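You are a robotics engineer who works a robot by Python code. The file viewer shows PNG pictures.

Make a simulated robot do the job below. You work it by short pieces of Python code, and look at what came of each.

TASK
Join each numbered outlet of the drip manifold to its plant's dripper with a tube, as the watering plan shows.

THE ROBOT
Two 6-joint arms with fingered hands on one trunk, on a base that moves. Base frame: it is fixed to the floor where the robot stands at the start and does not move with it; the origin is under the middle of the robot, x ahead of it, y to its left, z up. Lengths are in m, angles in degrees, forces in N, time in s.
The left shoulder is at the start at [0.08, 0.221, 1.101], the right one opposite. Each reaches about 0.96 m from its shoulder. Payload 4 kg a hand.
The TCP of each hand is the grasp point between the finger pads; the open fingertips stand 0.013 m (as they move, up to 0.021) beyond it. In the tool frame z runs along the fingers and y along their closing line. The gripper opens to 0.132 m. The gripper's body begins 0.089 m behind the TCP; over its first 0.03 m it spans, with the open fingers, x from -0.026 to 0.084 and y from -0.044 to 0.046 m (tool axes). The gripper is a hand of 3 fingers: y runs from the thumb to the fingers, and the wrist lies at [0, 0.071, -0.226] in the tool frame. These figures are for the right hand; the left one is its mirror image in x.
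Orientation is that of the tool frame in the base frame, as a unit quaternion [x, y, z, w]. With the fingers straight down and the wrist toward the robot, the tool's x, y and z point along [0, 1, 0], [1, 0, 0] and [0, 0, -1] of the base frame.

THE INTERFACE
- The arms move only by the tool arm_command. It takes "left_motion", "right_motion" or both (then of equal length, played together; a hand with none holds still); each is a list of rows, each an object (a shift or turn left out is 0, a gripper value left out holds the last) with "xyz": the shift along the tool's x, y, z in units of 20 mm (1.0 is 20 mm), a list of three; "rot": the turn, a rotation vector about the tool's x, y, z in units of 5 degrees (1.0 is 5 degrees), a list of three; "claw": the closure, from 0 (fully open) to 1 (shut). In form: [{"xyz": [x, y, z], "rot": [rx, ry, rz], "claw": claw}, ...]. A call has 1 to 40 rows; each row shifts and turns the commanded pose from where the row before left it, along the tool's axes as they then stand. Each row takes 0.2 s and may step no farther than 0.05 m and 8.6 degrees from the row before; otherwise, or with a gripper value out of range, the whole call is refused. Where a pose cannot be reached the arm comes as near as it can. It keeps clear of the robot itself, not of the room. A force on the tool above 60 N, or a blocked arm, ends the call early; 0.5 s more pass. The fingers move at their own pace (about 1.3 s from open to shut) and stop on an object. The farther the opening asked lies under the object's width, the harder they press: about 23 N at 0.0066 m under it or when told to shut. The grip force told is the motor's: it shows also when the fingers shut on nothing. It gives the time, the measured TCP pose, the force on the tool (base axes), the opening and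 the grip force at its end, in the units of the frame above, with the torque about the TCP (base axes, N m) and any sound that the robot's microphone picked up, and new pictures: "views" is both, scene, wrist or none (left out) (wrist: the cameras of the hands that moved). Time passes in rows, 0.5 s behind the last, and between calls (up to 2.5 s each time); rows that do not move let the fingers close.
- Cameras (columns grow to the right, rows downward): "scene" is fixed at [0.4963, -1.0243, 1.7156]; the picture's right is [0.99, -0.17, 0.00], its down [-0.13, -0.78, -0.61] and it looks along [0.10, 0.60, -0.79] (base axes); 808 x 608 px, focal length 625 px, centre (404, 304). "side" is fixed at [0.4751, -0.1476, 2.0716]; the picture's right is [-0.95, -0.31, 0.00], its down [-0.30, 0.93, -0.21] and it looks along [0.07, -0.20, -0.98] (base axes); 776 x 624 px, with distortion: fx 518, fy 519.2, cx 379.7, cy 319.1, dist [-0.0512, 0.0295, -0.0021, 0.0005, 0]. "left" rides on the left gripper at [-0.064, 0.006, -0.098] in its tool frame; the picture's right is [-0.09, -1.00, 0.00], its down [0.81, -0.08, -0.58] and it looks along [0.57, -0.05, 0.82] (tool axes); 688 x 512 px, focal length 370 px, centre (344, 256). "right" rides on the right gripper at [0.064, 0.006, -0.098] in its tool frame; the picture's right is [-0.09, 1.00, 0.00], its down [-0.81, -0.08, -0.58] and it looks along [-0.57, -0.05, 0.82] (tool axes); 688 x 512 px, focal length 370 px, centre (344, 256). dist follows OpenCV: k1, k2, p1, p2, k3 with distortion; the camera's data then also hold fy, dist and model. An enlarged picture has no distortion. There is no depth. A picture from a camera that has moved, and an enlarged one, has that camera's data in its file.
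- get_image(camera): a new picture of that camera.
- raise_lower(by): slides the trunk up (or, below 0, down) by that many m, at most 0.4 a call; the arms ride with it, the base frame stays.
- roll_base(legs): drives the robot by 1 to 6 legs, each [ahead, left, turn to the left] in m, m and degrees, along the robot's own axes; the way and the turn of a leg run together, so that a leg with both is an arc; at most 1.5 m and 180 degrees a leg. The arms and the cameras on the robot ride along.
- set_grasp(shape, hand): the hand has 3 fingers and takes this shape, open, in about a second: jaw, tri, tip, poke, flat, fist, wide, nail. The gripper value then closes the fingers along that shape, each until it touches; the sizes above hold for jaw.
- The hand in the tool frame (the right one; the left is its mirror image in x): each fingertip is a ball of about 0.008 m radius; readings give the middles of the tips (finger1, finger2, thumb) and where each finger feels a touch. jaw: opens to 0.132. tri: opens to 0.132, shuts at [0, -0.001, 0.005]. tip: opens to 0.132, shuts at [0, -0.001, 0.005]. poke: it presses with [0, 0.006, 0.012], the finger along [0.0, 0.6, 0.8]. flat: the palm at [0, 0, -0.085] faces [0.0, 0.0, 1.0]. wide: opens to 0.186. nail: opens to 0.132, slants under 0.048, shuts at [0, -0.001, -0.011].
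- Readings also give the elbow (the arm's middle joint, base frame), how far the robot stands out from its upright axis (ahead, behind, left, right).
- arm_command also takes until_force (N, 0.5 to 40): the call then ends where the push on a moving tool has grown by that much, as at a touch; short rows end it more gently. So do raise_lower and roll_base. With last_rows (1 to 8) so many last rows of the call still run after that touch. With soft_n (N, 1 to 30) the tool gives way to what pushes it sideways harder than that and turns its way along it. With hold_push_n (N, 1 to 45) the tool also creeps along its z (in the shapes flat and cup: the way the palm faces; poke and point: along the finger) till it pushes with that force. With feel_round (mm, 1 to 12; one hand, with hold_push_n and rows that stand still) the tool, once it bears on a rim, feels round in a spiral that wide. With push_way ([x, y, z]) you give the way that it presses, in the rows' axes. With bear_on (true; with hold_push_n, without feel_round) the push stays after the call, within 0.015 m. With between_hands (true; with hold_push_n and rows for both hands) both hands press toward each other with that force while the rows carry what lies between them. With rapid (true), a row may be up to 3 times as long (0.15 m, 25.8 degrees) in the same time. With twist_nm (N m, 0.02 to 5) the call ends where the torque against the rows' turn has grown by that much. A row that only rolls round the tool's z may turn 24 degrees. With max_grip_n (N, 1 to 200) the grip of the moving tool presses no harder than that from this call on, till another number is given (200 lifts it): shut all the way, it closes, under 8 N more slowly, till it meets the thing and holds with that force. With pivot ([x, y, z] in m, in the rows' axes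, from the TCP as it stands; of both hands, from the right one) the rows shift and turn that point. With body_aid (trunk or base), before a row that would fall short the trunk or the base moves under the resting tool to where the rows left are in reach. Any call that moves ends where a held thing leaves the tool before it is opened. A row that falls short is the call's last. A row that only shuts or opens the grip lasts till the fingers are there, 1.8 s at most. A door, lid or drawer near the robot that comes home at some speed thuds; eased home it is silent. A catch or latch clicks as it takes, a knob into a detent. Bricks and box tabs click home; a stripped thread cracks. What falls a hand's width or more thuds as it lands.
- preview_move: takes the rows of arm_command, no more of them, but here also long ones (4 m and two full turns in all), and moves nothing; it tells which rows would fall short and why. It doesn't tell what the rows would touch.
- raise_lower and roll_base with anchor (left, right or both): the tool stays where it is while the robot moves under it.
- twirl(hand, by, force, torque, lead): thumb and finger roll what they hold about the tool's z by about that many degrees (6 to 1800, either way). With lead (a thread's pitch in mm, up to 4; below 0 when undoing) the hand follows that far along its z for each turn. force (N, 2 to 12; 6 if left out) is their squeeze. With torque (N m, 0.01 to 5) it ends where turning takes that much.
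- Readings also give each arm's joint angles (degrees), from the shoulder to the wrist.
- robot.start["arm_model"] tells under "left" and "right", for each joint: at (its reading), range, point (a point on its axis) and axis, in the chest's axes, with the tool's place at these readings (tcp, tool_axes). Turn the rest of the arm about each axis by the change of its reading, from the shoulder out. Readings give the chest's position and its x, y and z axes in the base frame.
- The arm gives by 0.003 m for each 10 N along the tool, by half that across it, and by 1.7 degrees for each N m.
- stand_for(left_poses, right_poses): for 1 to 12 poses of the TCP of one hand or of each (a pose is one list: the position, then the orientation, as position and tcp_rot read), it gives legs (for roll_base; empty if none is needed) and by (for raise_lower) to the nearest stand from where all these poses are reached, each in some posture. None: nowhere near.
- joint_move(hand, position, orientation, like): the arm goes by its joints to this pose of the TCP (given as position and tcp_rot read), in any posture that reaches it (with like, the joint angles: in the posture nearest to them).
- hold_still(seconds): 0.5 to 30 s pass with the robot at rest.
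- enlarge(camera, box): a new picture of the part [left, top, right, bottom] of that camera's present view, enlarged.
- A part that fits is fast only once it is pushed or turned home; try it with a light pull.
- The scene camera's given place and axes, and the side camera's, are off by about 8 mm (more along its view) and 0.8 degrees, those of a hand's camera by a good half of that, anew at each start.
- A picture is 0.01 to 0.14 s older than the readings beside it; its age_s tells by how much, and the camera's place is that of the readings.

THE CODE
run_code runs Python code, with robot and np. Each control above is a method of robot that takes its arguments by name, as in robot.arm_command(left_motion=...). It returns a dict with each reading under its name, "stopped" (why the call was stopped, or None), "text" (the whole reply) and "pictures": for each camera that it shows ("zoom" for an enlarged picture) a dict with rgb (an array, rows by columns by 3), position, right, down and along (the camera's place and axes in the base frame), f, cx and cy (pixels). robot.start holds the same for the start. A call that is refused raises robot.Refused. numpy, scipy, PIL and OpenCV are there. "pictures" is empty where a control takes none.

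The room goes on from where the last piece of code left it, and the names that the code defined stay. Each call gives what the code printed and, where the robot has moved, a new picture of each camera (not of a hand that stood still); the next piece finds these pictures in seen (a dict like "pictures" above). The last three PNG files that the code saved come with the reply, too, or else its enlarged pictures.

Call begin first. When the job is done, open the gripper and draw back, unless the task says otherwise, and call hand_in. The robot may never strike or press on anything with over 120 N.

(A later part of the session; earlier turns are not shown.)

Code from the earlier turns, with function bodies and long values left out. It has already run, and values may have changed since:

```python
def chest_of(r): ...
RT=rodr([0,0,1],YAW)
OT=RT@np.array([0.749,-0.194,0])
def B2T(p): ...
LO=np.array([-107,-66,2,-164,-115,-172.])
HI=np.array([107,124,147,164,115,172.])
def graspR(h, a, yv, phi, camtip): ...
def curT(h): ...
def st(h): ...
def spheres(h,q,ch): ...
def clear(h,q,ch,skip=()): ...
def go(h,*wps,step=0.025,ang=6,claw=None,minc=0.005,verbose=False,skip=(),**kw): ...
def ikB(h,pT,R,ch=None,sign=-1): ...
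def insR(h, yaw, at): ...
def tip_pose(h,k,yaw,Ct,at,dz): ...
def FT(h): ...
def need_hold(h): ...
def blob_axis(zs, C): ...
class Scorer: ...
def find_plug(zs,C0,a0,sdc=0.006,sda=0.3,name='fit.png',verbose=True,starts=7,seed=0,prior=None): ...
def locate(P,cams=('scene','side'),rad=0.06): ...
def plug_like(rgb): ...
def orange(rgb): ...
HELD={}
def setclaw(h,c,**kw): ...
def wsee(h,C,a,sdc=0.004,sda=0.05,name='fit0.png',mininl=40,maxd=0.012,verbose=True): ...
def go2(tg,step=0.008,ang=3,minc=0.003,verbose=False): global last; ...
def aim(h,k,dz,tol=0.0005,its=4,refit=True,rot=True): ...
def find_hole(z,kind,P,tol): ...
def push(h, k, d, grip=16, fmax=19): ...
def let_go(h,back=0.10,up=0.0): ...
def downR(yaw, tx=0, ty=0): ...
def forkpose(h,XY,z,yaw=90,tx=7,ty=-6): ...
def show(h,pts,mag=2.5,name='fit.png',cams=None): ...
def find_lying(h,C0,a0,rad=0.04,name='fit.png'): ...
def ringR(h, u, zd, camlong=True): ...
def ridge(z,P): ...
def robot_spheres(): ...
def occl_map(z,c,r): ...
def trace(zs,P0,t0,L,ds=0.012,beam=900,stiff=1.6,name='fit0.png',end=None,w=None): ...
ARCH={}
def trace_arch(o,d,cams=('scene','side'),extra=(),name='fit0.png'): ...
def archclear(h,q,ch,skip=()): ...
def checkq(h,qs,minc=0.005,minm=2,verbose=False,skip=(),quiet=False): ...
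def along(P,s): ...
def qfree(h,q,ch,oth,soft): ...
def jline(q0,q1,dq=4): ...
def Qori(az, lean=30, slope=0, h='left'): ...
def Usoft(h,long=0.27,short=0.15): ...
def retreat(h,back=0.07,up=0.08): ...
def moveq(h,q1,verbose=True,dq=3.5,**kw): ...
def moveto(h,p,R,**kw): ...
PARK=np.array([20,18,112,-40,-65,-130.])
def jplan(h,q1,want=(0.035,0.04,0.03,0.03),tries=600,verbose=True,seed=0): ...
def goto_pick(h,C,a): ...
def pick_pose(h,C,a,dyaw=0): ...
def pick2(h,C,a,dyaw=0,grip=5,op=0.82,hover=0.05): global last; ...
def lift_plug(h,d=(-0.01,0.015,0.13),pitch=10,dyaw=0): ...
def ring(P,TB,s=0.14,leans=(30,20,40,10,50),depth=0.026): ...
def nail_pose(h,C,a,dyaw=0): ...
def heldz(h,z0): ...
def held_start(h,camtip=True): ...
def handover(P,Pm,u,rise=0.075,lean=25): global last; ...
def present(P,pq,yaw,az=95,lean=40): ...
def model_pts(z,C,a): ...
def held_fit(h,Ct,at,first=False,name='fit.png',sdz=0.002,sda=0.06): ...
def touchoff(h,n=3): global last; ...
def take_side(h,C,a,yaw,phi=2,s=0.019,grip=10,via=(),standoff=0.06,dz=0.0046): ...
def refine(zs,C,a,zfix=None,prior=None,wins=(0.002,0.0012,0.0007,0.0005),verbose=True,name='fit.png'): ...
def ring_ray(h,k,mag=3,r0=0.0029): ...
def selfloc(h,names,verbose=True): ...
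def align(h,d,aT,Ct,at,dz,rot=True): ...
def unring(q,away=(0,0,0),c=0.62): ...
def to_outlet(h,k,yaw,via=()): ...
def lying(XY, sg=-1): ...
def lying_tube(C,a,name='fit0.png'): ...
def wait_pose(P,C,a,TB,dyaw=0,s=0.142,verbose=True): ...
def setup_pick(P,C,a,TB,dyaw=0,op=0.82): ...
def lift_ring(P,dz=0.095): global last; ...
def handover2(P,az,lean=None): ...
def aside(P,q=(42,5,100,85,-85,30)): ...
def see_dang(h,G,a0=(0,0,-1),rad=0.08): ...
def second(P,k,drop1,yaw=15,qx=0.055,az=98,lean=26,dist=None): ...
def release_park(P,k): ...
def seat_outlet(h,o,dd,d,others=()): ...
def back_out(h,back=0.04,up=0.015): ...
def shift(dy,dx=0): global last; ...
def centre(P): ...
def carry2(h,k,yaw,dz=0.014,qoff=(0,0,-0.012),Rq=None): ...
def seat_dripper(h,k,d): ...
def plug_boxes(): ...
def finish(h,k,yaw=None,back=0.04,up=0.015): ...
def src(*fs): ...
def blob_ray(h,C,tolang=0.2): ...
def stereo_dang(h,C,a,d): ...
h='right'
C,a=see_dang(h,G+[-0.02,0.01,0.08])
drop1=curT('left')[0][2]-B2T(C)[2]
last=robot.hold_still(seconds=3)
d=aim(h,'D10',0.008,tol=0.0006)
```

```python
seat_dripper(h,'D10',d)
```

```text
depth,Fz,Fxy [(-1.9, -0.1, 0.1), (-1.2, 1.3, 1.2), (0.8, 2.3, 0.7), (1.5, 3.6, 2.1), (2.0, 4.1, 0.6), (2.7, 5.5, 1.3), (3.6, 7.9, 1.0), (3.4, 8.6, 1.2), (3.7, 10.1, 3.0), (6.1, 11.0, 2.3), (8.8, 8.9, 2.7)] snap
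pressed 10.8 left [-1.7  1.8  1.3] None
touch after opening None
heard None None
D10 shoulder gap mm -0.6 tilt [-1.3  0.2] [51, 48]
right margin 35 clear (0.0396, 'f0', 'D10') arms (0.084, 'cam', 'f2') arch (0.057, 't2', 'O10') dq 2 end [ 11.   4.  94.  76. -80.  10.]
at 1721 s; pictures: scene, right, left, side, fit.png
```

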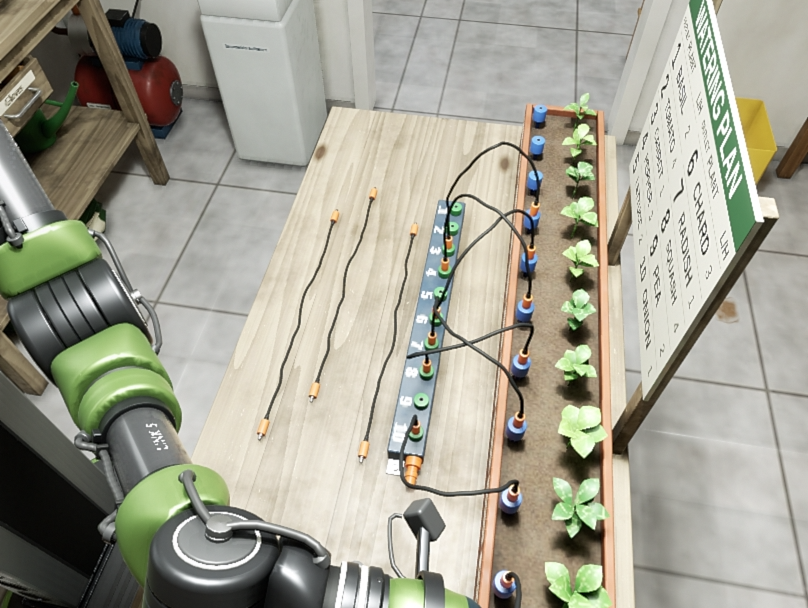

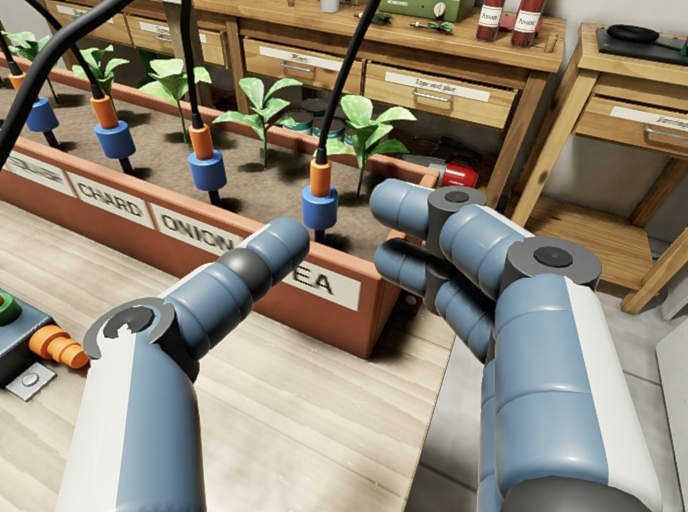

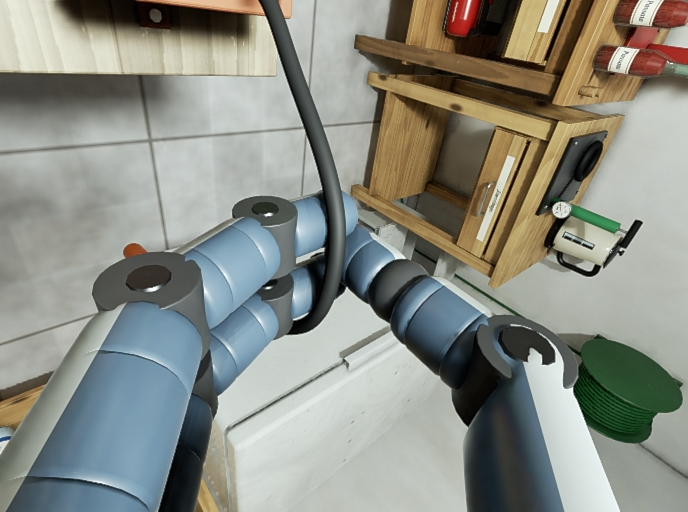

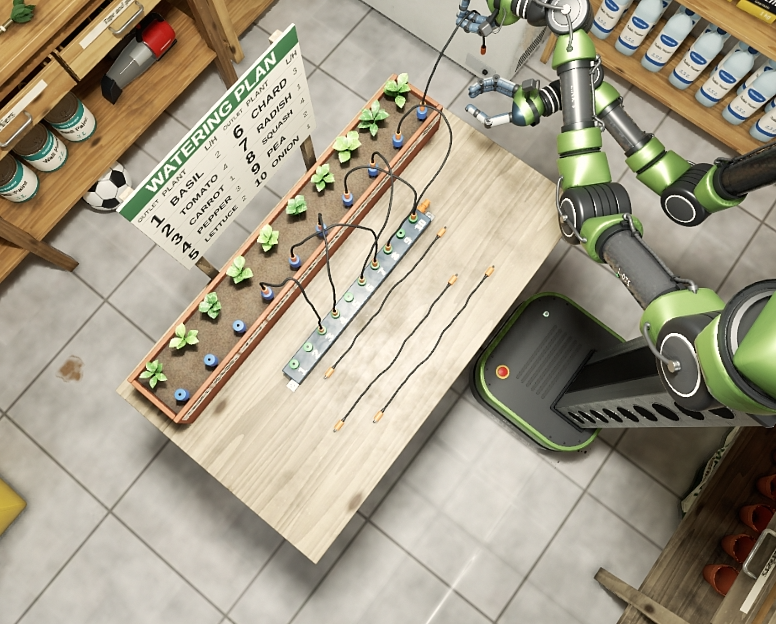

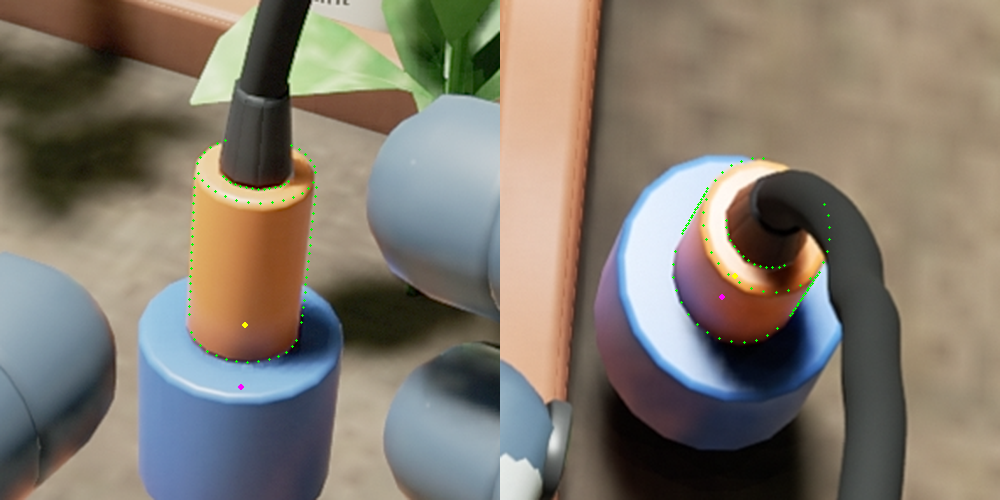

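```python
C,a=second(h,'D10',drop1,az=95,yaw=10);print(curT('left')[0],curT(h)[0])
```

```text
right vias 0 rows 10 end [ 33. -13. 110.  79. -85.   8.] [[0.02, -0.49, 1.04], [-0.0, -0.53, 1.04], [-0.02, -0.55, 1.04], [-0.05, -0.58, 1.04], [-0.07, -0.6, 1.04], [-0.09, -0.61, 1.04]]
left margin 33 clear (0.1374, 'f0', 'plants') arms (0.145, 'wrist', 'cam') arch (0.12, 'f0', 'O10') dq 2 end [ -42.   42.   81.  -45.  -73. -139.]
ray depth 0.245 by size 0.231 score 0.61
dangling [ 0.0387 -0.5913  1.0158] [ 0.002 -0.228 -0.974] [44, 46] 2
[ 0.0564 -0.4958  1.1769] [-0.0851 -0.613   1.038 ]
at 1731 s; pictures: scene, right, left, side, fit0.png
```

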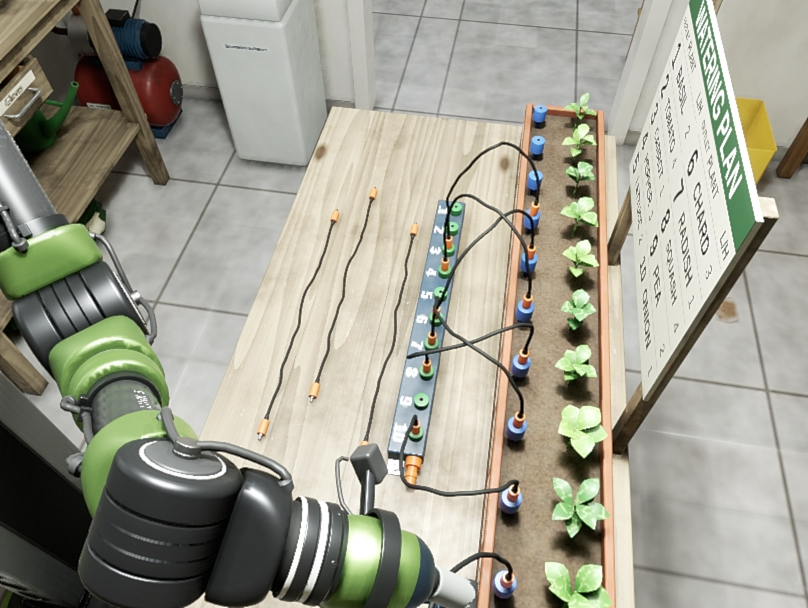

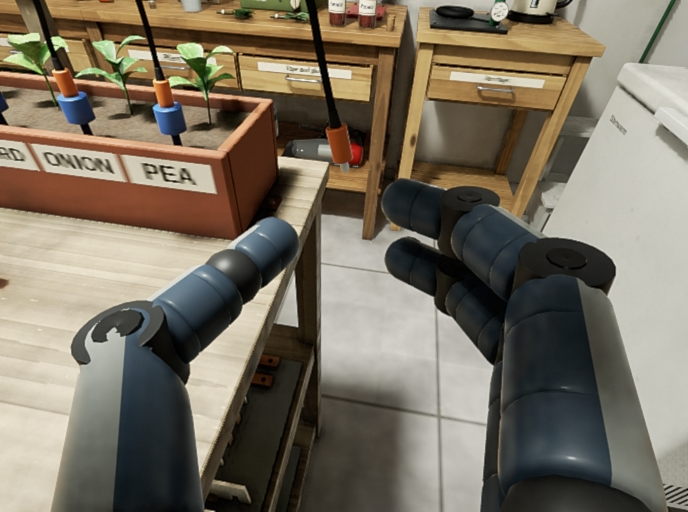

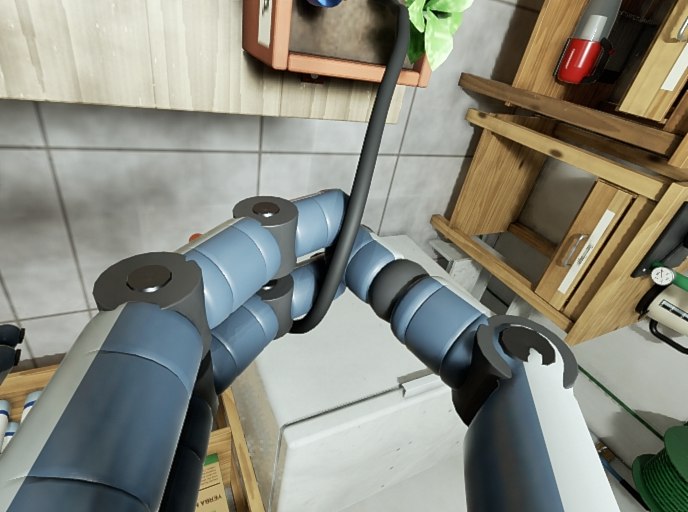

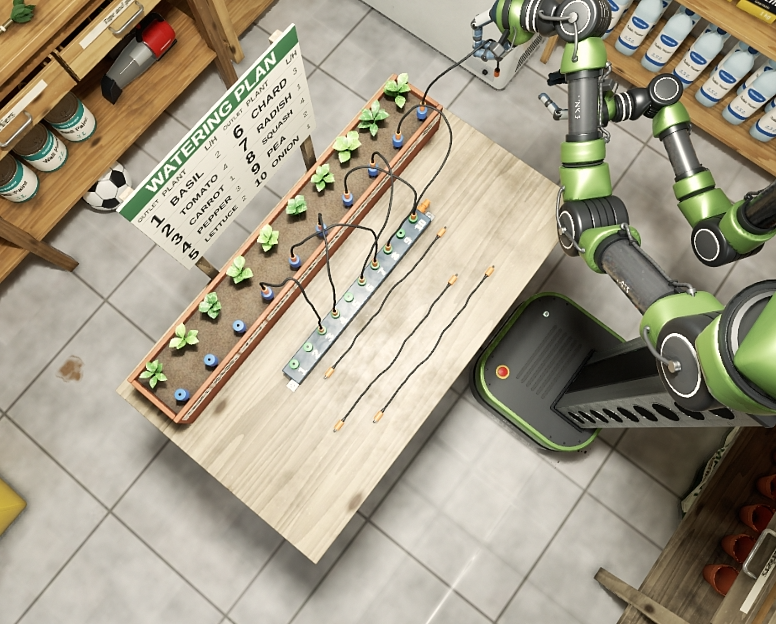

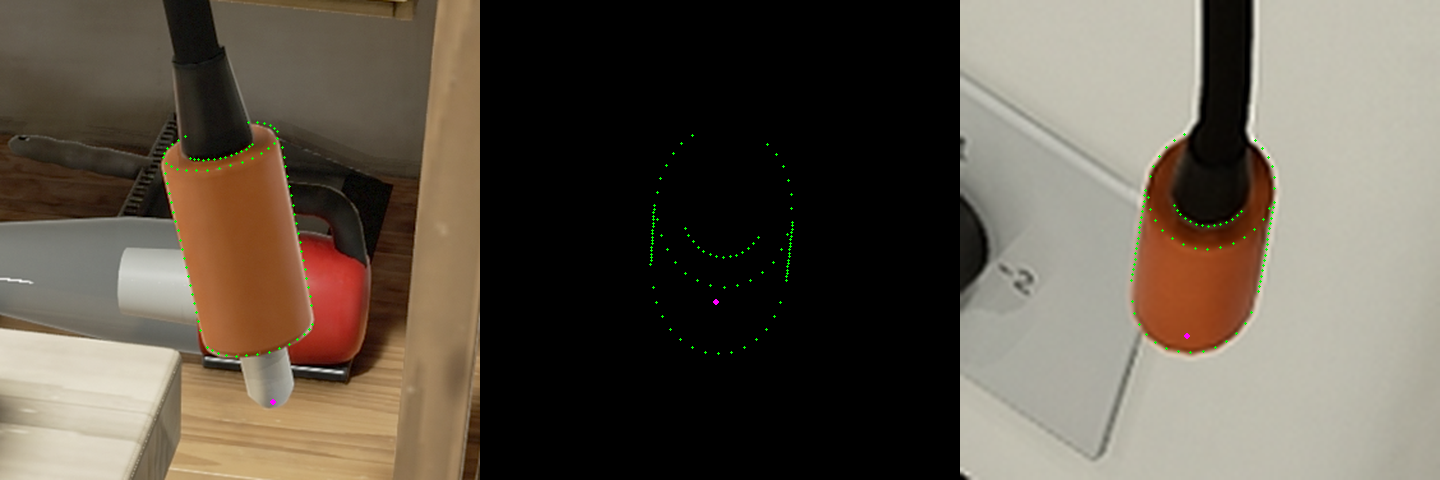

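```python
take_side(h,C,a,8,phi=3.5,standoff=0.05)
```

```text
right margin 33 clear (0.1466, 't2', 'table') arms (0.144, 'cam', 'f2') arch (0.197, 't2', 'O10') dq 4 end [ 23.  -6. 101.  76. -73.   2.]
plug C [ 0.0387 -0.5898  1.013 ] a [-0.054 -0.237 -0.97 ] inl [71] [0.65]
offset in tool axes [-0.1  0.6  0.7] [74]
offset in tool axes [-0.1  0.4  0.8] [74]
offset in tool axes [-0.2 -0.5 -0.2] [73]
touch depth mm (upper,lower,thumb) [-1.4 -0.1 -1.4]
held C [-6.6 -0.5  3.8] a [-0.997 -0.08   0.021] tip [-26.5  -2.1   4.2] 42
at 1738 s; pictures: scene, right, side, fit0.png, fit.png
```

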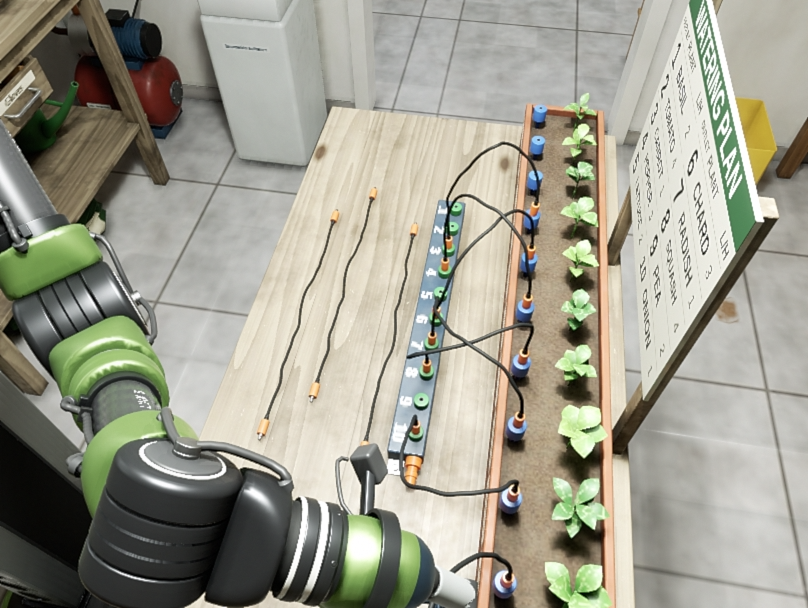

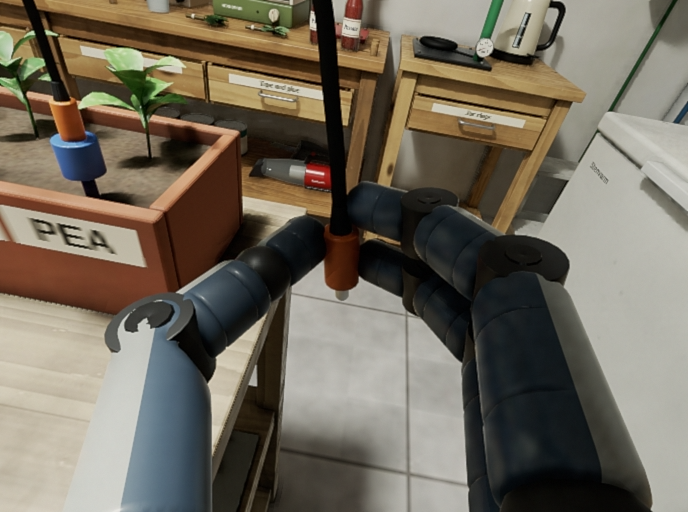

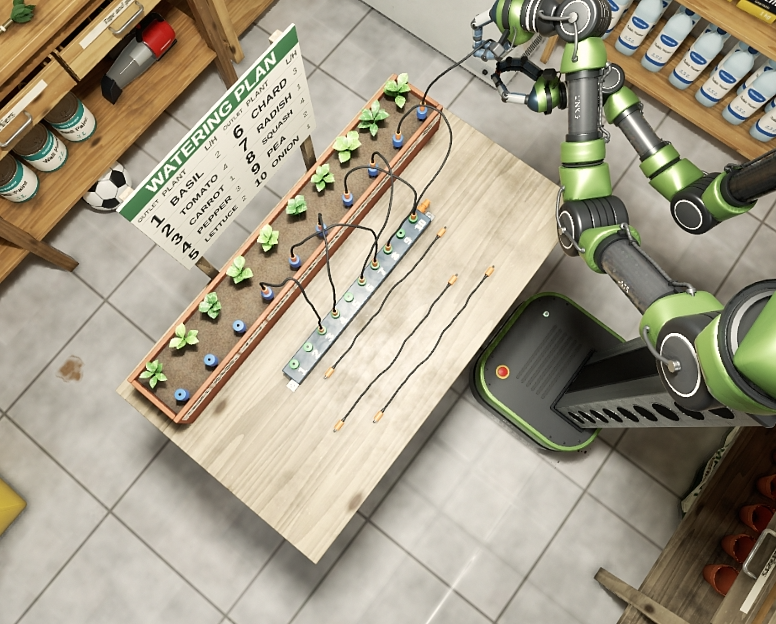

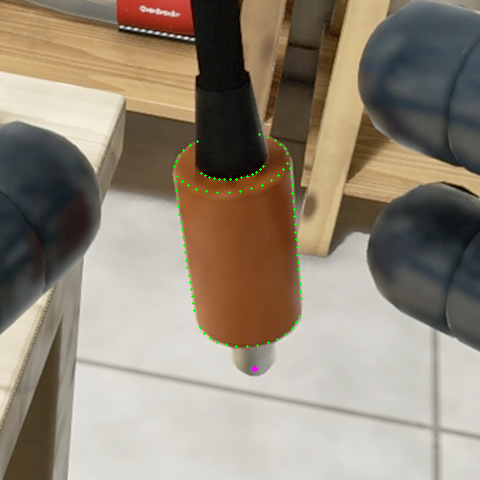

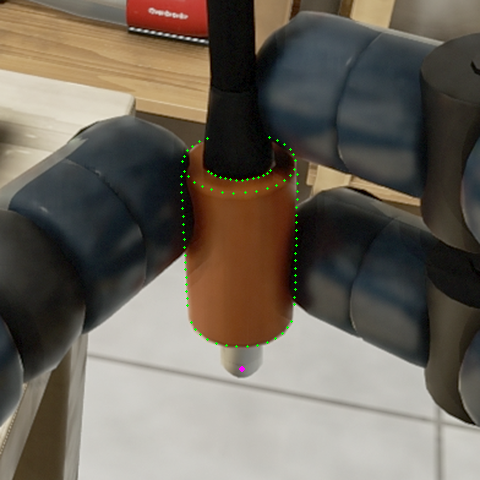

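```python
PARK0=PARK.copy();PARK=np.array([35,18,112,-40,-65,-130.])
release_park(h,'D10');HELD[h]=held_fit(h,*HELD[h]);touchoff(h,2);print(curT(h)[0])
print(np.round(ARCH['O8'][::2],3))
ch=chest_of(last)
for yaw in (-5,0,5,10,15):
    pt,Rt=tip_pose(h,'O9',yaw,*HELD[h],-0.009);q=ikB(h,pt,Rt)
    print(yaw,np.round(q),clear(h,q,ch),archclear(h,q,ch))
```

```text
left margin 18 clear (0.162, 't0', 'plants') arms (0.102, 'f1', 'cam') arch (0.125, 'f0', 'O10') dq 2 end [ -40.   43.   99.  -41.  -85. -154.]
heard None
left vias 1 rows 26 end [  35.   18.  112.  -40.  -65. -130.] [[0.04, -0.41, 1.27], [0.07, -0.21, 1.26], [0.05, -0.03, 1.24], [0.02, 0.14, 1.2], [-0.07, 0.28, 1.16], [-0.08, 0.31, 1.16]]
held C [-6.6 -0.6  3.8] a [-0.997 -0.079  0.008] tip [-26.5  -2.2   4. ] 49
touch depth mm (upper,lower,thumb) [-1.6 -0.4 -1.3]
[ 0.0326 -0.5877  1.0215]
[[-0.004 -0.122  0.938]
 [-0.006 -0.129  0.96 ]
 [-0.01  -0.142  0.98 ]
 [-0.013 -0.156  0.999]
 [-0.016 -0.171  1.018]
 [-0.02  -0.186  1.036]
 [-0.016 -0.197  1.056]
 [-0.005 -0.206  1.076]
 [ 0.016 -0.204  1.087]
 [ 0.038 -0.199  1.094]
 [ 0.06  -0.191  1.101]
 [ 0.081 -0.181  1.108]
 [ 0.101 -0.168  1.107]
 [ 0.117 -0.155  1.096]
 [ 0.126 -0.144  1.077]
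 [ 0.129 -0.139  1.054]
 [ 0.127 -0.137  1.03 ]]
-5 [ -48.   18.   48. -150.  -24. -121.] (-0.001, 'f0', 'outl') (0.02, 'f1', 'O10')
0 [ -45.   15.   52. -167.  -20. -105.] (-0.001, 'f0', 'outl') (0.018, 'f1', 'O10')
5 [-43.  14.  54. 171. -19. -85.] (-0.001, 'f0', 'outl') (0.016, 'f1', 'O10')
10 [-40.  13.  56. 149. -21. -65.] (-0.001, 'f0', 'outl') (0.013, 'f1', 'O10')
15 [-37.  12.  56. 133. -26. -50.] (-0.001, 'f0', 'outl') (0.011, 'f1', 'O10')
at 1750 s; pictures: scene, left, side, fit.png
```

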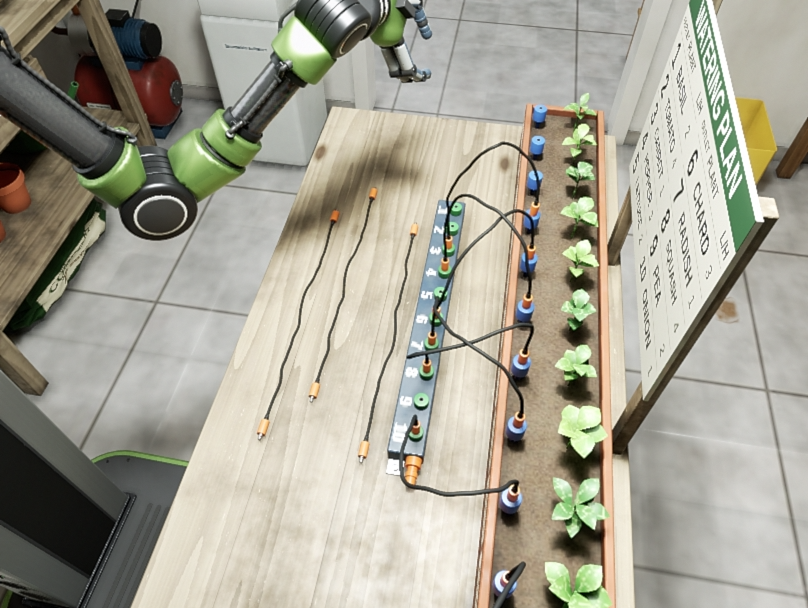

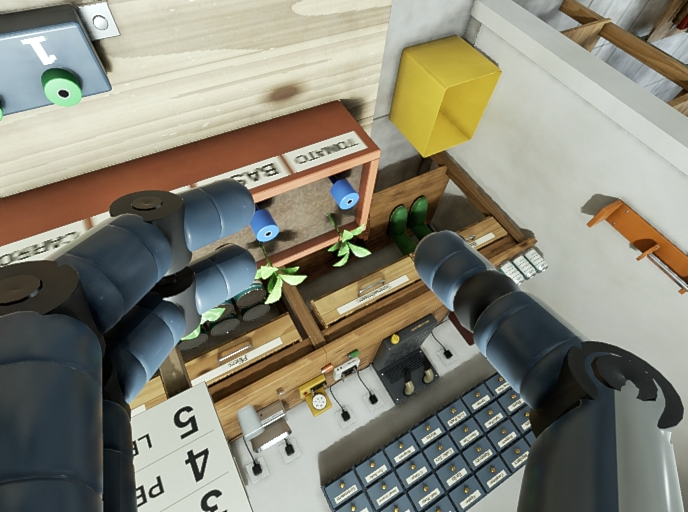

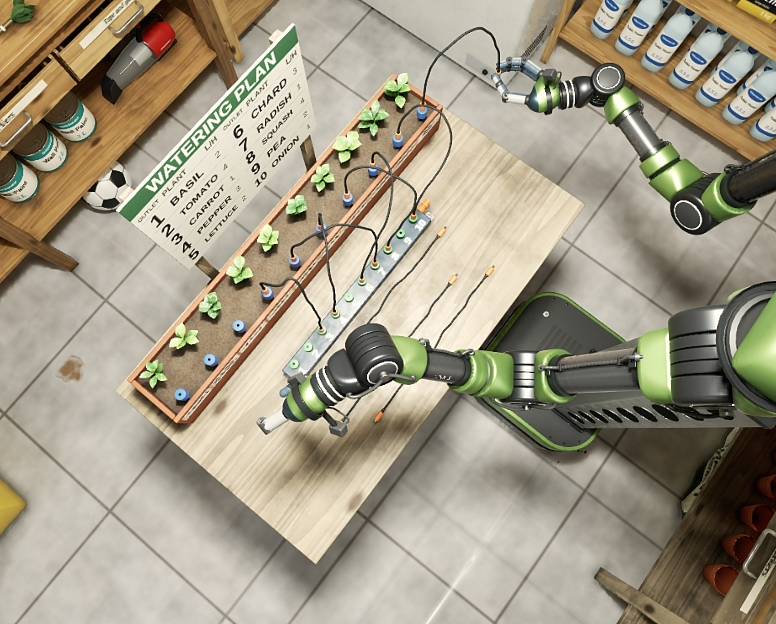

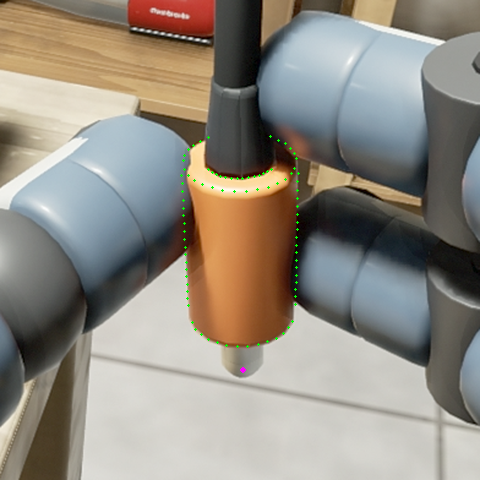

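```python
pt,Rt=tip_pose(h,'O9',6,*HELD[h],0.014)
go(h,(np.array([-0.03,-0.55,1.08]),Rt),(np.array([-0.065,-0.50,1.11]),Rt),step=0.01,ang=3,verbose=True);need_hold(h)
shift(0.17);need_hold(h);print(curT(h)[0]);touchoff(h,2)
ch=chest_of(last)
for yaw in (-5,0,5,10):
    pt,Rt=tip_pose(h,'O9',yaw,*HELD[h],-0.009);q=ikB(h,pt,Rt)
    print(yaw,np.round(q),clear(h,q,ch),archclear(h,q,ch))
```

```text
right margin 27 clear (0.1227, 't0', 'rim') arms (0.367, 'upper', 'upper') arch (0.14, 't0', 'O10') dq 2 end [  9. -18. 120.  78. -57.  14.]
None None chest [-0.615 -0.153  1.448] [0.0087, -0.3722, -20.3]
[-0.0618 -0.3291  1.1105]
touch depth mm (upper,lower,thumb) [-1.5 -0.3 -0.9]
-5 [-28.  -2.  73. 152. -17. -67.] (-0.0007, 'f0', 'outl') (0.021, 'f1', 'O10')
0 [-24.  -2.  74. 132. -22. -48.] (-0.0007, 'f0', 'outl') (0.019, 'f1', 'O10')
5 [-21.  -2.  74. 119. -29. -37.] (-0.0012, 'wrist', 'table') (0.016, 'f1', 'O10')
10 [-17.  -2.  73. 111. -36. -31.] (-0.0026, 'wrist', 'table') (0.014, 'f1', 'O10')
at 1757 s; pictures: scene, right, left, side
```

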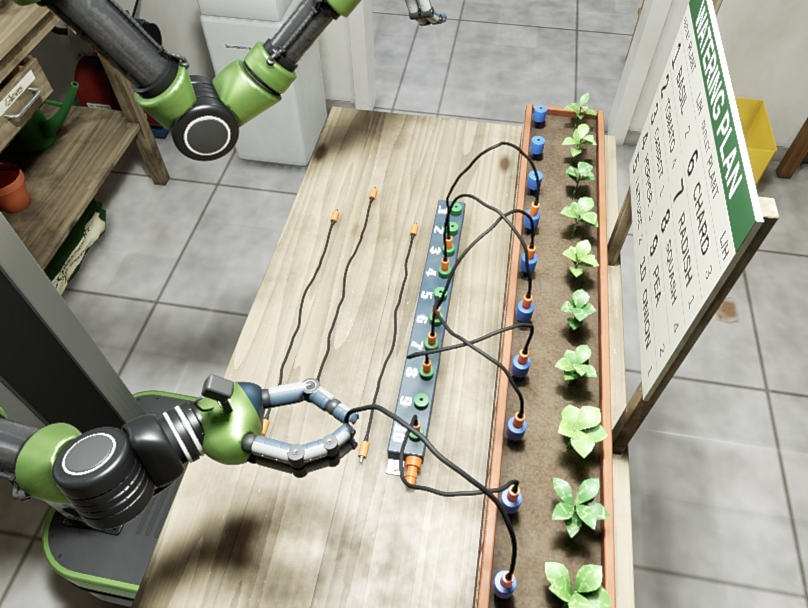

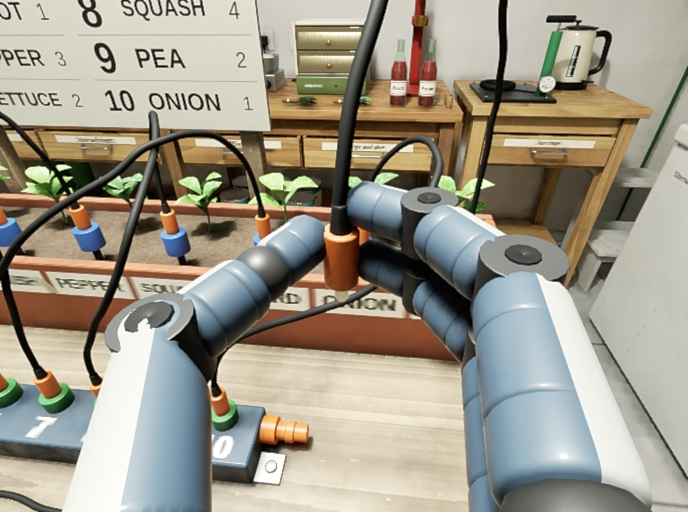

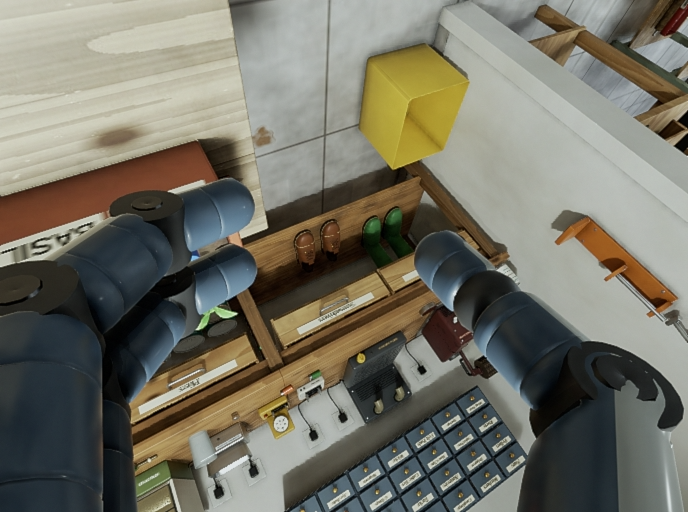

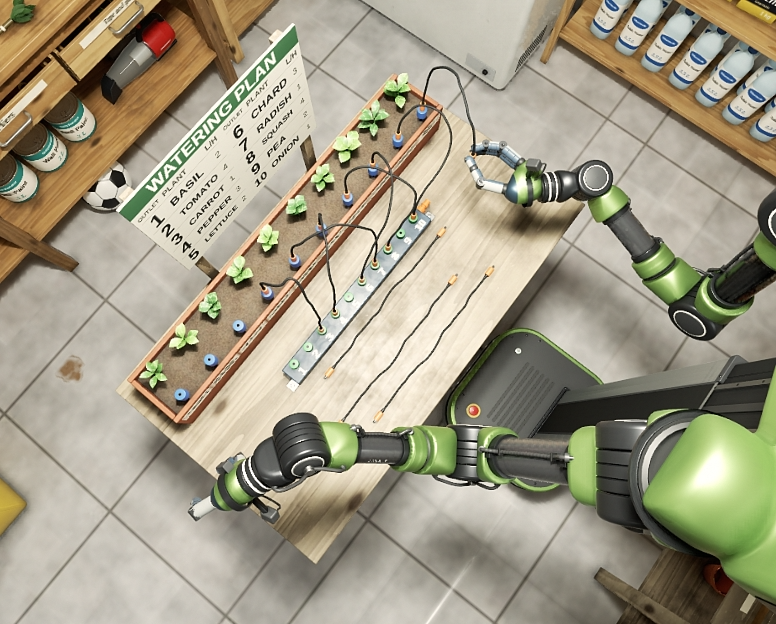

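```python
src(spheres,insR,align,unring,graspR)
for yaw in (0,6,12):
  for pit,roll in ((0,0),(2,0),(2,2),(3,3)):
    Ct,at=HELD[h];a2=at+np.array([0,np.radians(roll),np.radians(pit)]);a2/=np.linalg.norm(a2);tip=Ct+at*0.02
    pt,Rt=tip_pose(h,'O9',yaw,tip-a2*0.02,a2,-0.009);q=ikB(h,pt,Rt);n,c,r=spheres(h,q,ch);t=(c-OT)@RT
    print(yaw,pit,roll,np.round(q),[(n[i],np.round(t[i,:2],3).tolist(),round(t[i,2]-r[i]-0.86,4)) for i in np.argsort(t[:,2]-r)[:3]])
```

```text
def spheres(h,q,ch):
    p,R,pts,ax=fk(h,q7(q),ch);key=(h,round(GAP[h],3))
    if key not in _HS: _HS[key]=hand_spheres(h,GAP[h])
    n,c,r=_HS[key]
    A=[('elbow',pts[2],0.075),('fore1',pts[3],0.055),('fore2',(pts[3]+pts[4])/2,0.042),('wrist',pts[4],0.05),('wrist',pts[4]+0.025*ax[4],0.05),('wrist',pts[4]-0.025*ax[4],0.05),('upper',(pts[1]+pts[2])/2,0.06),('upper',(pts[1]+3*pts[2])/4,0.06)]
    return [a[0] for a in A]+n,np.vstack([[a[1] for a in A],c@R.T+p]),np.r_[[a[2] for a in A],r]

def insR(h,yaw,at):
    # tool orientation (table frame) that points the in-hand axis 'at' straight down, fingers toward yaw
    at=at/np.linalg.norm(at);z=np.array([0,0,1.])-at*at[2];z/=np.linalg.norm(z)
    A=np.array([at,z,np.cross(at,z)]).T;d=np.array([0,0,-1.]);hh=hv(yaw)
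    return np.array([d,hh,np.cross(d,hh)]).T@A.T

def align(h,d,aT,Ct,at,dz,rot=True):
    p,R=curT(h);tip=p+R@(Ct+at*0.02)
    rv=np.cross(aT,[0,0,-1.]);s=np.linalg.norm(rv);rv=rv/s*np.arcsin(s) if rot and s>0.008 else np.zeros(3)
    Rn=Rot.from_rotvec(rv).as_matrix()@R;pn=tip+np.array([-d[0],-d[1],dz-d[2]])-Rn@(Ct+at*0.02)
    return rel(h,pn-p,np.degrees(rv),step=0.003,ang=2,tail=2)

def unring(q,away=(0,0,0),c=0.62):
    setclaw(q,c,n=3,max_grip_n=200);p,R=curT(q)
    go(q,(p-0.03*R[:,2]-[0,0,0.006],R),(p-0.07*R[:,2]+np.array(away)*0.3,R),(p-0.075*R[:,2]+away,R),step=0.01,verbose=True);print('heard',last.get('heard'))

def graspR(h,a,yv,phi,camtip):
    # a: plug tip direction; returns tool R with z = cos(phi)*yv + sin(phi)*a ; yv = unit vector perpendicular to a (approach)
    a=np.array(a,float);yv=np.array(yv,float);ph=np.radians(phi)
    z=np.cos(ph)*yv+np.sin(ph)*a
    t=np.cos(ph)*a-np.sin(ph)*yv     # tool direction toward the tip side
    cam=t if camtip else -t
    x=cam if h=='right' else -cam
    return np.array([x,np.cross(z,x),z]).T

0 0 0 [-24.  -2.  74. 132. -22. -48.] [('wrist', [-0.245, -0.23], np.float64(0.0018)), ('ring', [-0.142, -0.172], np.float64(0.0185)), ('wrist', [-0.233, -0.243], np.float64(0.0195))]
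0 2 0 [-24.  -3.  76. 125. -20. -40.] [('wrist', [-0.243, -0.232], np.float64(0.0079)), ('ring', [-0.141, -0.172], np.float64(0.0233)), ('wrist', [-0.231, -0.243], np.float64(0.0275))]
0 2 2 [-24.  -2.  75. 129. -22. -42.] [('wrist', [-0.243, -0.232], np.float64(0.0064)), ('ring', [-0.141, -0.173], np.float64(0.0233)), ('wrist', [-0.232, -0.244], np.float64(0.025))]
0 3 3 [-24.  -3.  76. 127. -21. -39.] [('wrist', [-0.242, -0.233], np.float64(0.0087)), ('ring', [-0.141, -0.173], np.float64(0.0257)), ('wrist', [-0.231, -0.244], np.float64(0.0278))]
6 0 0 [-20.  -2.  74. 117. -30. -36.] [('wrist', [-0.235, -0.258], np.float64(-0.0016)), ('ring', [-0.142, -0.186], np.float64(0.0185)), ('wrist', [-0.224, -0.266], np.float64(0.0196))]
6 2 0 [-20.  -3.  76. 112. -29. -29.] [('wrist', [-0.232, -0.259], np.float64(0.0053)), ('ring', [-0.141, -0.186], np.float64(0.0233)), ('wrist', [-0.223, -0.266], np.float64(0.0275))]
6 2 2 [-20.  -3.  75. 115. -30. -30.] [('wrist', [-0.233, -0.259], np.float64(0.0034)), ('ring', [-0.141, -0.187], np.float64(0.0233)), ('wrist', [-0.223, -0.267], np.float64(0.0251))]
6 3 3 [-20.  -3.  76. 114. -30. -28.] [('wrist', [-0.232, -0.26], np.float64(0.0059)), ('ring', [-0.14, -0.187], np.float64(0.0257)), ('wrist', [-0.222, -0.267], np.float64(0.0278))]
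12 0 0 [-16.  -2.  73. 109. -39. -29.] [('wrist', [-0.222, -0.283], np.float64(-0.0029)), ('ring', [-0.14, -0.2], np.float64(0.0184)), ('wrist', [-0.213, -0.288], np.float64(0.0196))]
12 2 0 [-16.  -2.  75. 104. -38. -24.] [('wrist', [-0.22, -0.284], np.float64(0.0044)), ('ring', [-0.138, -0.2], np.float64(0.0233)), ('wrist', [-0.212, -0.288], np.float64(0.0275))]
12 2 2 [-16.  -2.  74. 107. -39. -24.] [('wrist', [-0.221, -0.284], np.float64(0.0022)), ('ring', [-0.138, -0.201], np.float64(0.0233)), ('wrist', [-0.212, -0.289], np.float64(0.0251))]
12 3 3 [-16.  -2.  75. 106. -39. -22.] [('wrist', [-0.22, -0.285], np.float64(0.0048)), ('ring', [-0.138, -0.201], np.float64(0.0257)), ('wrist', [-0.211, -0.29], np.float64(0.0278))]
at 1757 s; pictures: none, as the robot has not moved
```

```python
print(LO,HI,[ (k,last[k]) for k in last if 'trunk' in k or 'lift' in k or 'torso' in k])
def wclear(h,q,ch):
    n,c,r=spheres(h,q,ch);t=(c-OT)@RT;i=np.argmin(t[:,2]-r);pl=np.array([[-0.228,y,0.8665] for y in (-0.247,-0.237,-0.227)]+[[-0.169,y,0.8665] for y in (-0.175,-0.165,-0.155)])
    D=np.linalg.norm(t[:,None]-pl[None],axis=2)-r[:,None]-0.0065
    return n[i],round(float(t[i,2]-r[i]-0.86),4),round(float(D.min()),4)
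for dy,dz in ((0,0),(-0.06,0),(-0.12,0),(0,0.06),(-0.06,0.06),(0,0.12),(-0.06,0.12)):
  c2=(ch[0]+RT@[0,dy,dz],ch[1])
  for yaw in (4,10):
    Ct,at=HELD[h];a2=at+np.array([0,0,np.radians(2)]);a2/=np.linalg.norm(a2);tip=Ct+at*0.02
    pt,Rt=tip_pose(h,'O9',yaw,tip-a2*0.02,a2,-0.009);q=ikB(h,pt,Rt,c2)
    print(dy,dz,yaw,None if q is None else (np.round(q),wclear(h,q,c2)))
```

```text
[-107.  -66.    2. -164. -115. -172.] [107. 124. 147. 164. 115. 172.] [('trunk travel left (down, up)', [-0.701, 0.139])]
0 0 4 (array([-21.,  -3.,  76., 116., -26., -32.]), ('wrist', 0.0059, -0.0063))
0 0 10 (array([-17.,  -2.,  75., 107., -35., -25.]), ('wrist', 0.0046, -0.0002))
-0.06 0 4 (array([-30.,   1.,  71., 130., -19., -45.]), ('wrist', 0.0092, -0.0027))
-0.06 0 10 (array([-26.,   1.,  71., 115., -27., -32.]), ('wrist', 0.0058, 0.0))
-0.12 0 4 (array([-38.,   7.,  64., 153., -15., -66.]), ('wrist', 0.0165, 0.0053))
-0.12 0 10 (array([-34.,   6.,  66., 128., -21., -43.]), ('wrist', 0.0087, 0.0014))
0 0.06 4 (array([-21.,   3.,  58., 133., -33., -52.]), ('wrist', 0.0116, 0.0))
0 0.06 10 (array([-17.,   3.,  58., 121., -40., -43.]), ('wrist', 0.0089, 0.0013))
-0.06 0.06 4 (array([-30.,   7.,  52., 149., -29., -65.]), ('wrist', 0.0163, 0.0051))
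-0.06 0.06 10 (array([-26.,   7.,  53., 133., -34., -53.]), ('wrist', 0.0117, 0.0033))
0 0.12 4 (array([-21.,  16.,  25., 148., -48., -71.]), ('wrist', 0.0187, 0.0077))
0 0.12 10 (array([-17.,  17.,  24., 136., -53., -65.]), ('wrist', 0.0163, 0.0069))
-0.06 0.12 4 None
-0.06 0.12 10 None
at 1757 s; pictures: none, as the robot has not moved
```

```python
p,R=curT(h);go(h,(p+[0,0.03,-0.0],R),step=0.01)
shift(-0.05);last=robot.raise_lower(by=0.08);print(last['stopped']);last=robot.hold_still(seconds=0.5);need_hold(h);ch=chest_of(last);print(B2T(ch[0]),curT(h)[0])
def tilted(h,pit,roll=0):
    Ct,at=HELD[h];a2=at+np.array([0,np.radians(roll),np.radians(pit)]);a2/=np.linalg.norm(a2);return Ct+at*0.02-a2*0.02,a2
pt,Rt=tip_pose(h,'O9',6,*tilted(h,2),0.014)
go(h,(np.array([-0.062,-0.30,1.11]),Rt),(np.array([-0.062,-0.235,1.03]),Rt),(np.array([-0.055,-0.19,0.975]),Rt),step=0.008,ang=3,verbose=True,minc=0.003);need_hold(h);print(FT(h),last.get('heard'));touchoff(h,2)
```

```text
None None chest [-0.615 -0.205  1.448] [-0.0114, -0.4229, -20.3]
None
[-0.6153 -0.2052  1.5285] [-0.0638 -0.348   1.1899]
right margin 27 clear (0.0451, 'f0', 'pO10') arms (0.308, 'ring', 'elbow') arch (0.039, 't0', 'O8') dq 3 end [-28.  -6.  74. 131. -25. -48.]
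[ 0.6452 -0.6195 -0.5   ] None
touch depth mm (upper,lower,thumb) [-1.8 -0.2 -0.5]
at 1771 s; pictures: scene, right, left, side
```

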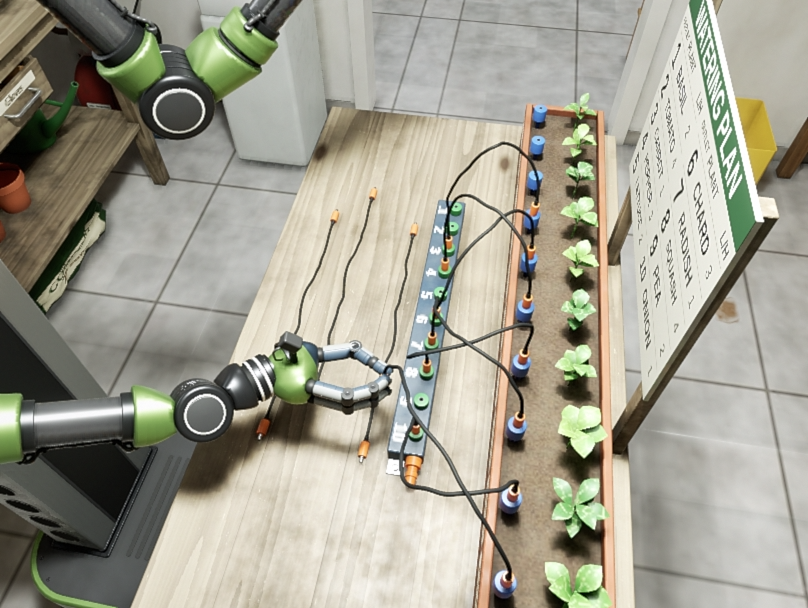

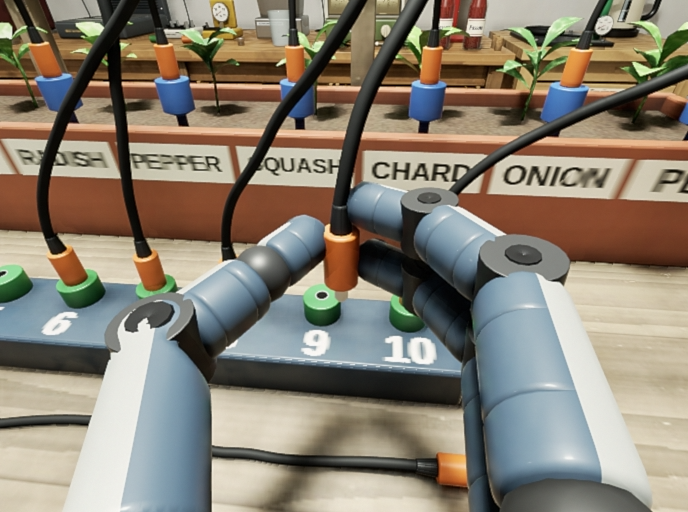

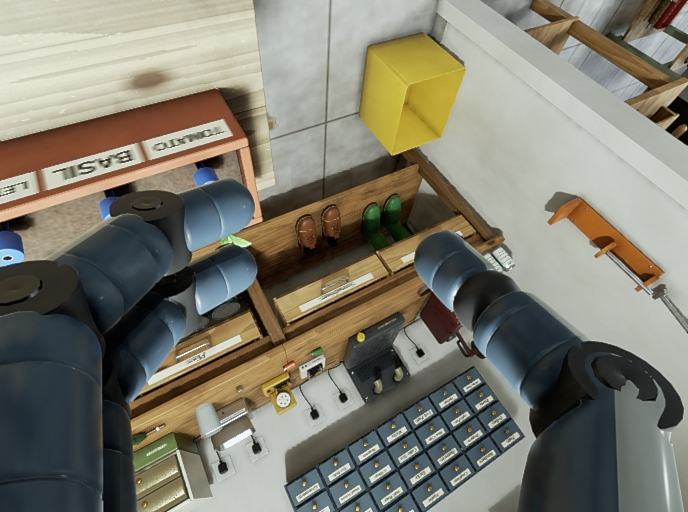

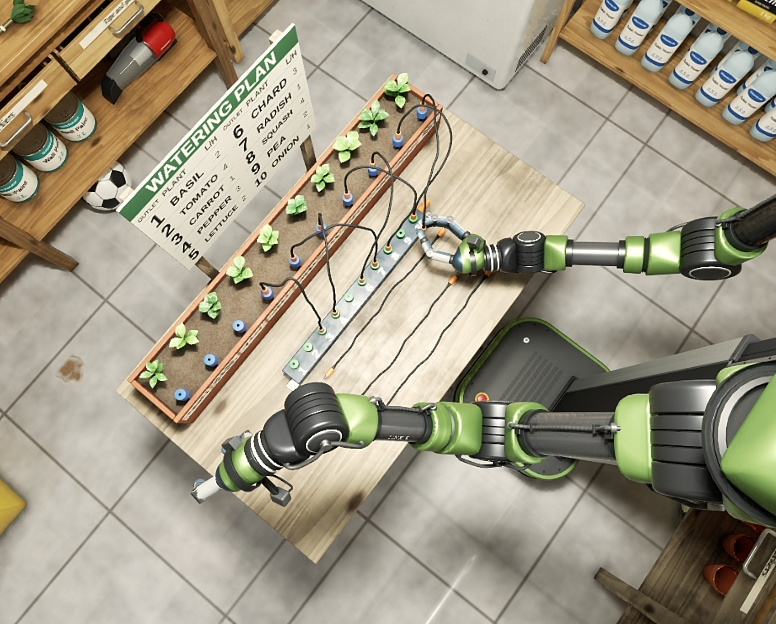

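```python
HELD[h]=held_fit(h,*HELD[h]);pt,Rt=tip_pose(h,'O9',6,*tilted(h,2),0.012)
go(h,(pt+[-0.02,-0.003,0.012],Rt),(pt+[0,0,0.005],Rt),(pt,Rt),step=0.006,ang=3,verbose=True,minc=0.003);need_hold(h)
d=aim(h,'O9',0.008,tol=0.0006,rot=False);print(FT(h))
```

```text
held C [-6.8 -0.7  3.9] a [-0.996 -0.089 -0.01 ] tip [-26.8  -2.5   3.6] 47
right margin 23 clear (0.008, 'f1', 'pO10') arms (0.309, 'ring', 'elbow') arch (0.013, 'f1', 'O10') dq 2 end [-27.   6.  53. 141. -32. -60.]
held C [-6.8 -0.7  3.9] a [-0.996 -0.09  -0.007] tip [-26.7  -2.5   3.7] 47
selfloc ['O9'] [0.2 0.2 0.2] [ 0. -0.  0.]
tip-hole [ 0.5 -0.3 11.7] tilt [-2.   0.2]
selfloc ['O9'] [ 0.3 -0.3  0.3] [-0. -0. -0.]
tip-hole [-0.   0.3  7.1] tilt [-2.   0.2]
[ 0.6994 -0.1756 -0.7   ]
at 1774 s; pictures: scene, right, side, fit.png
```

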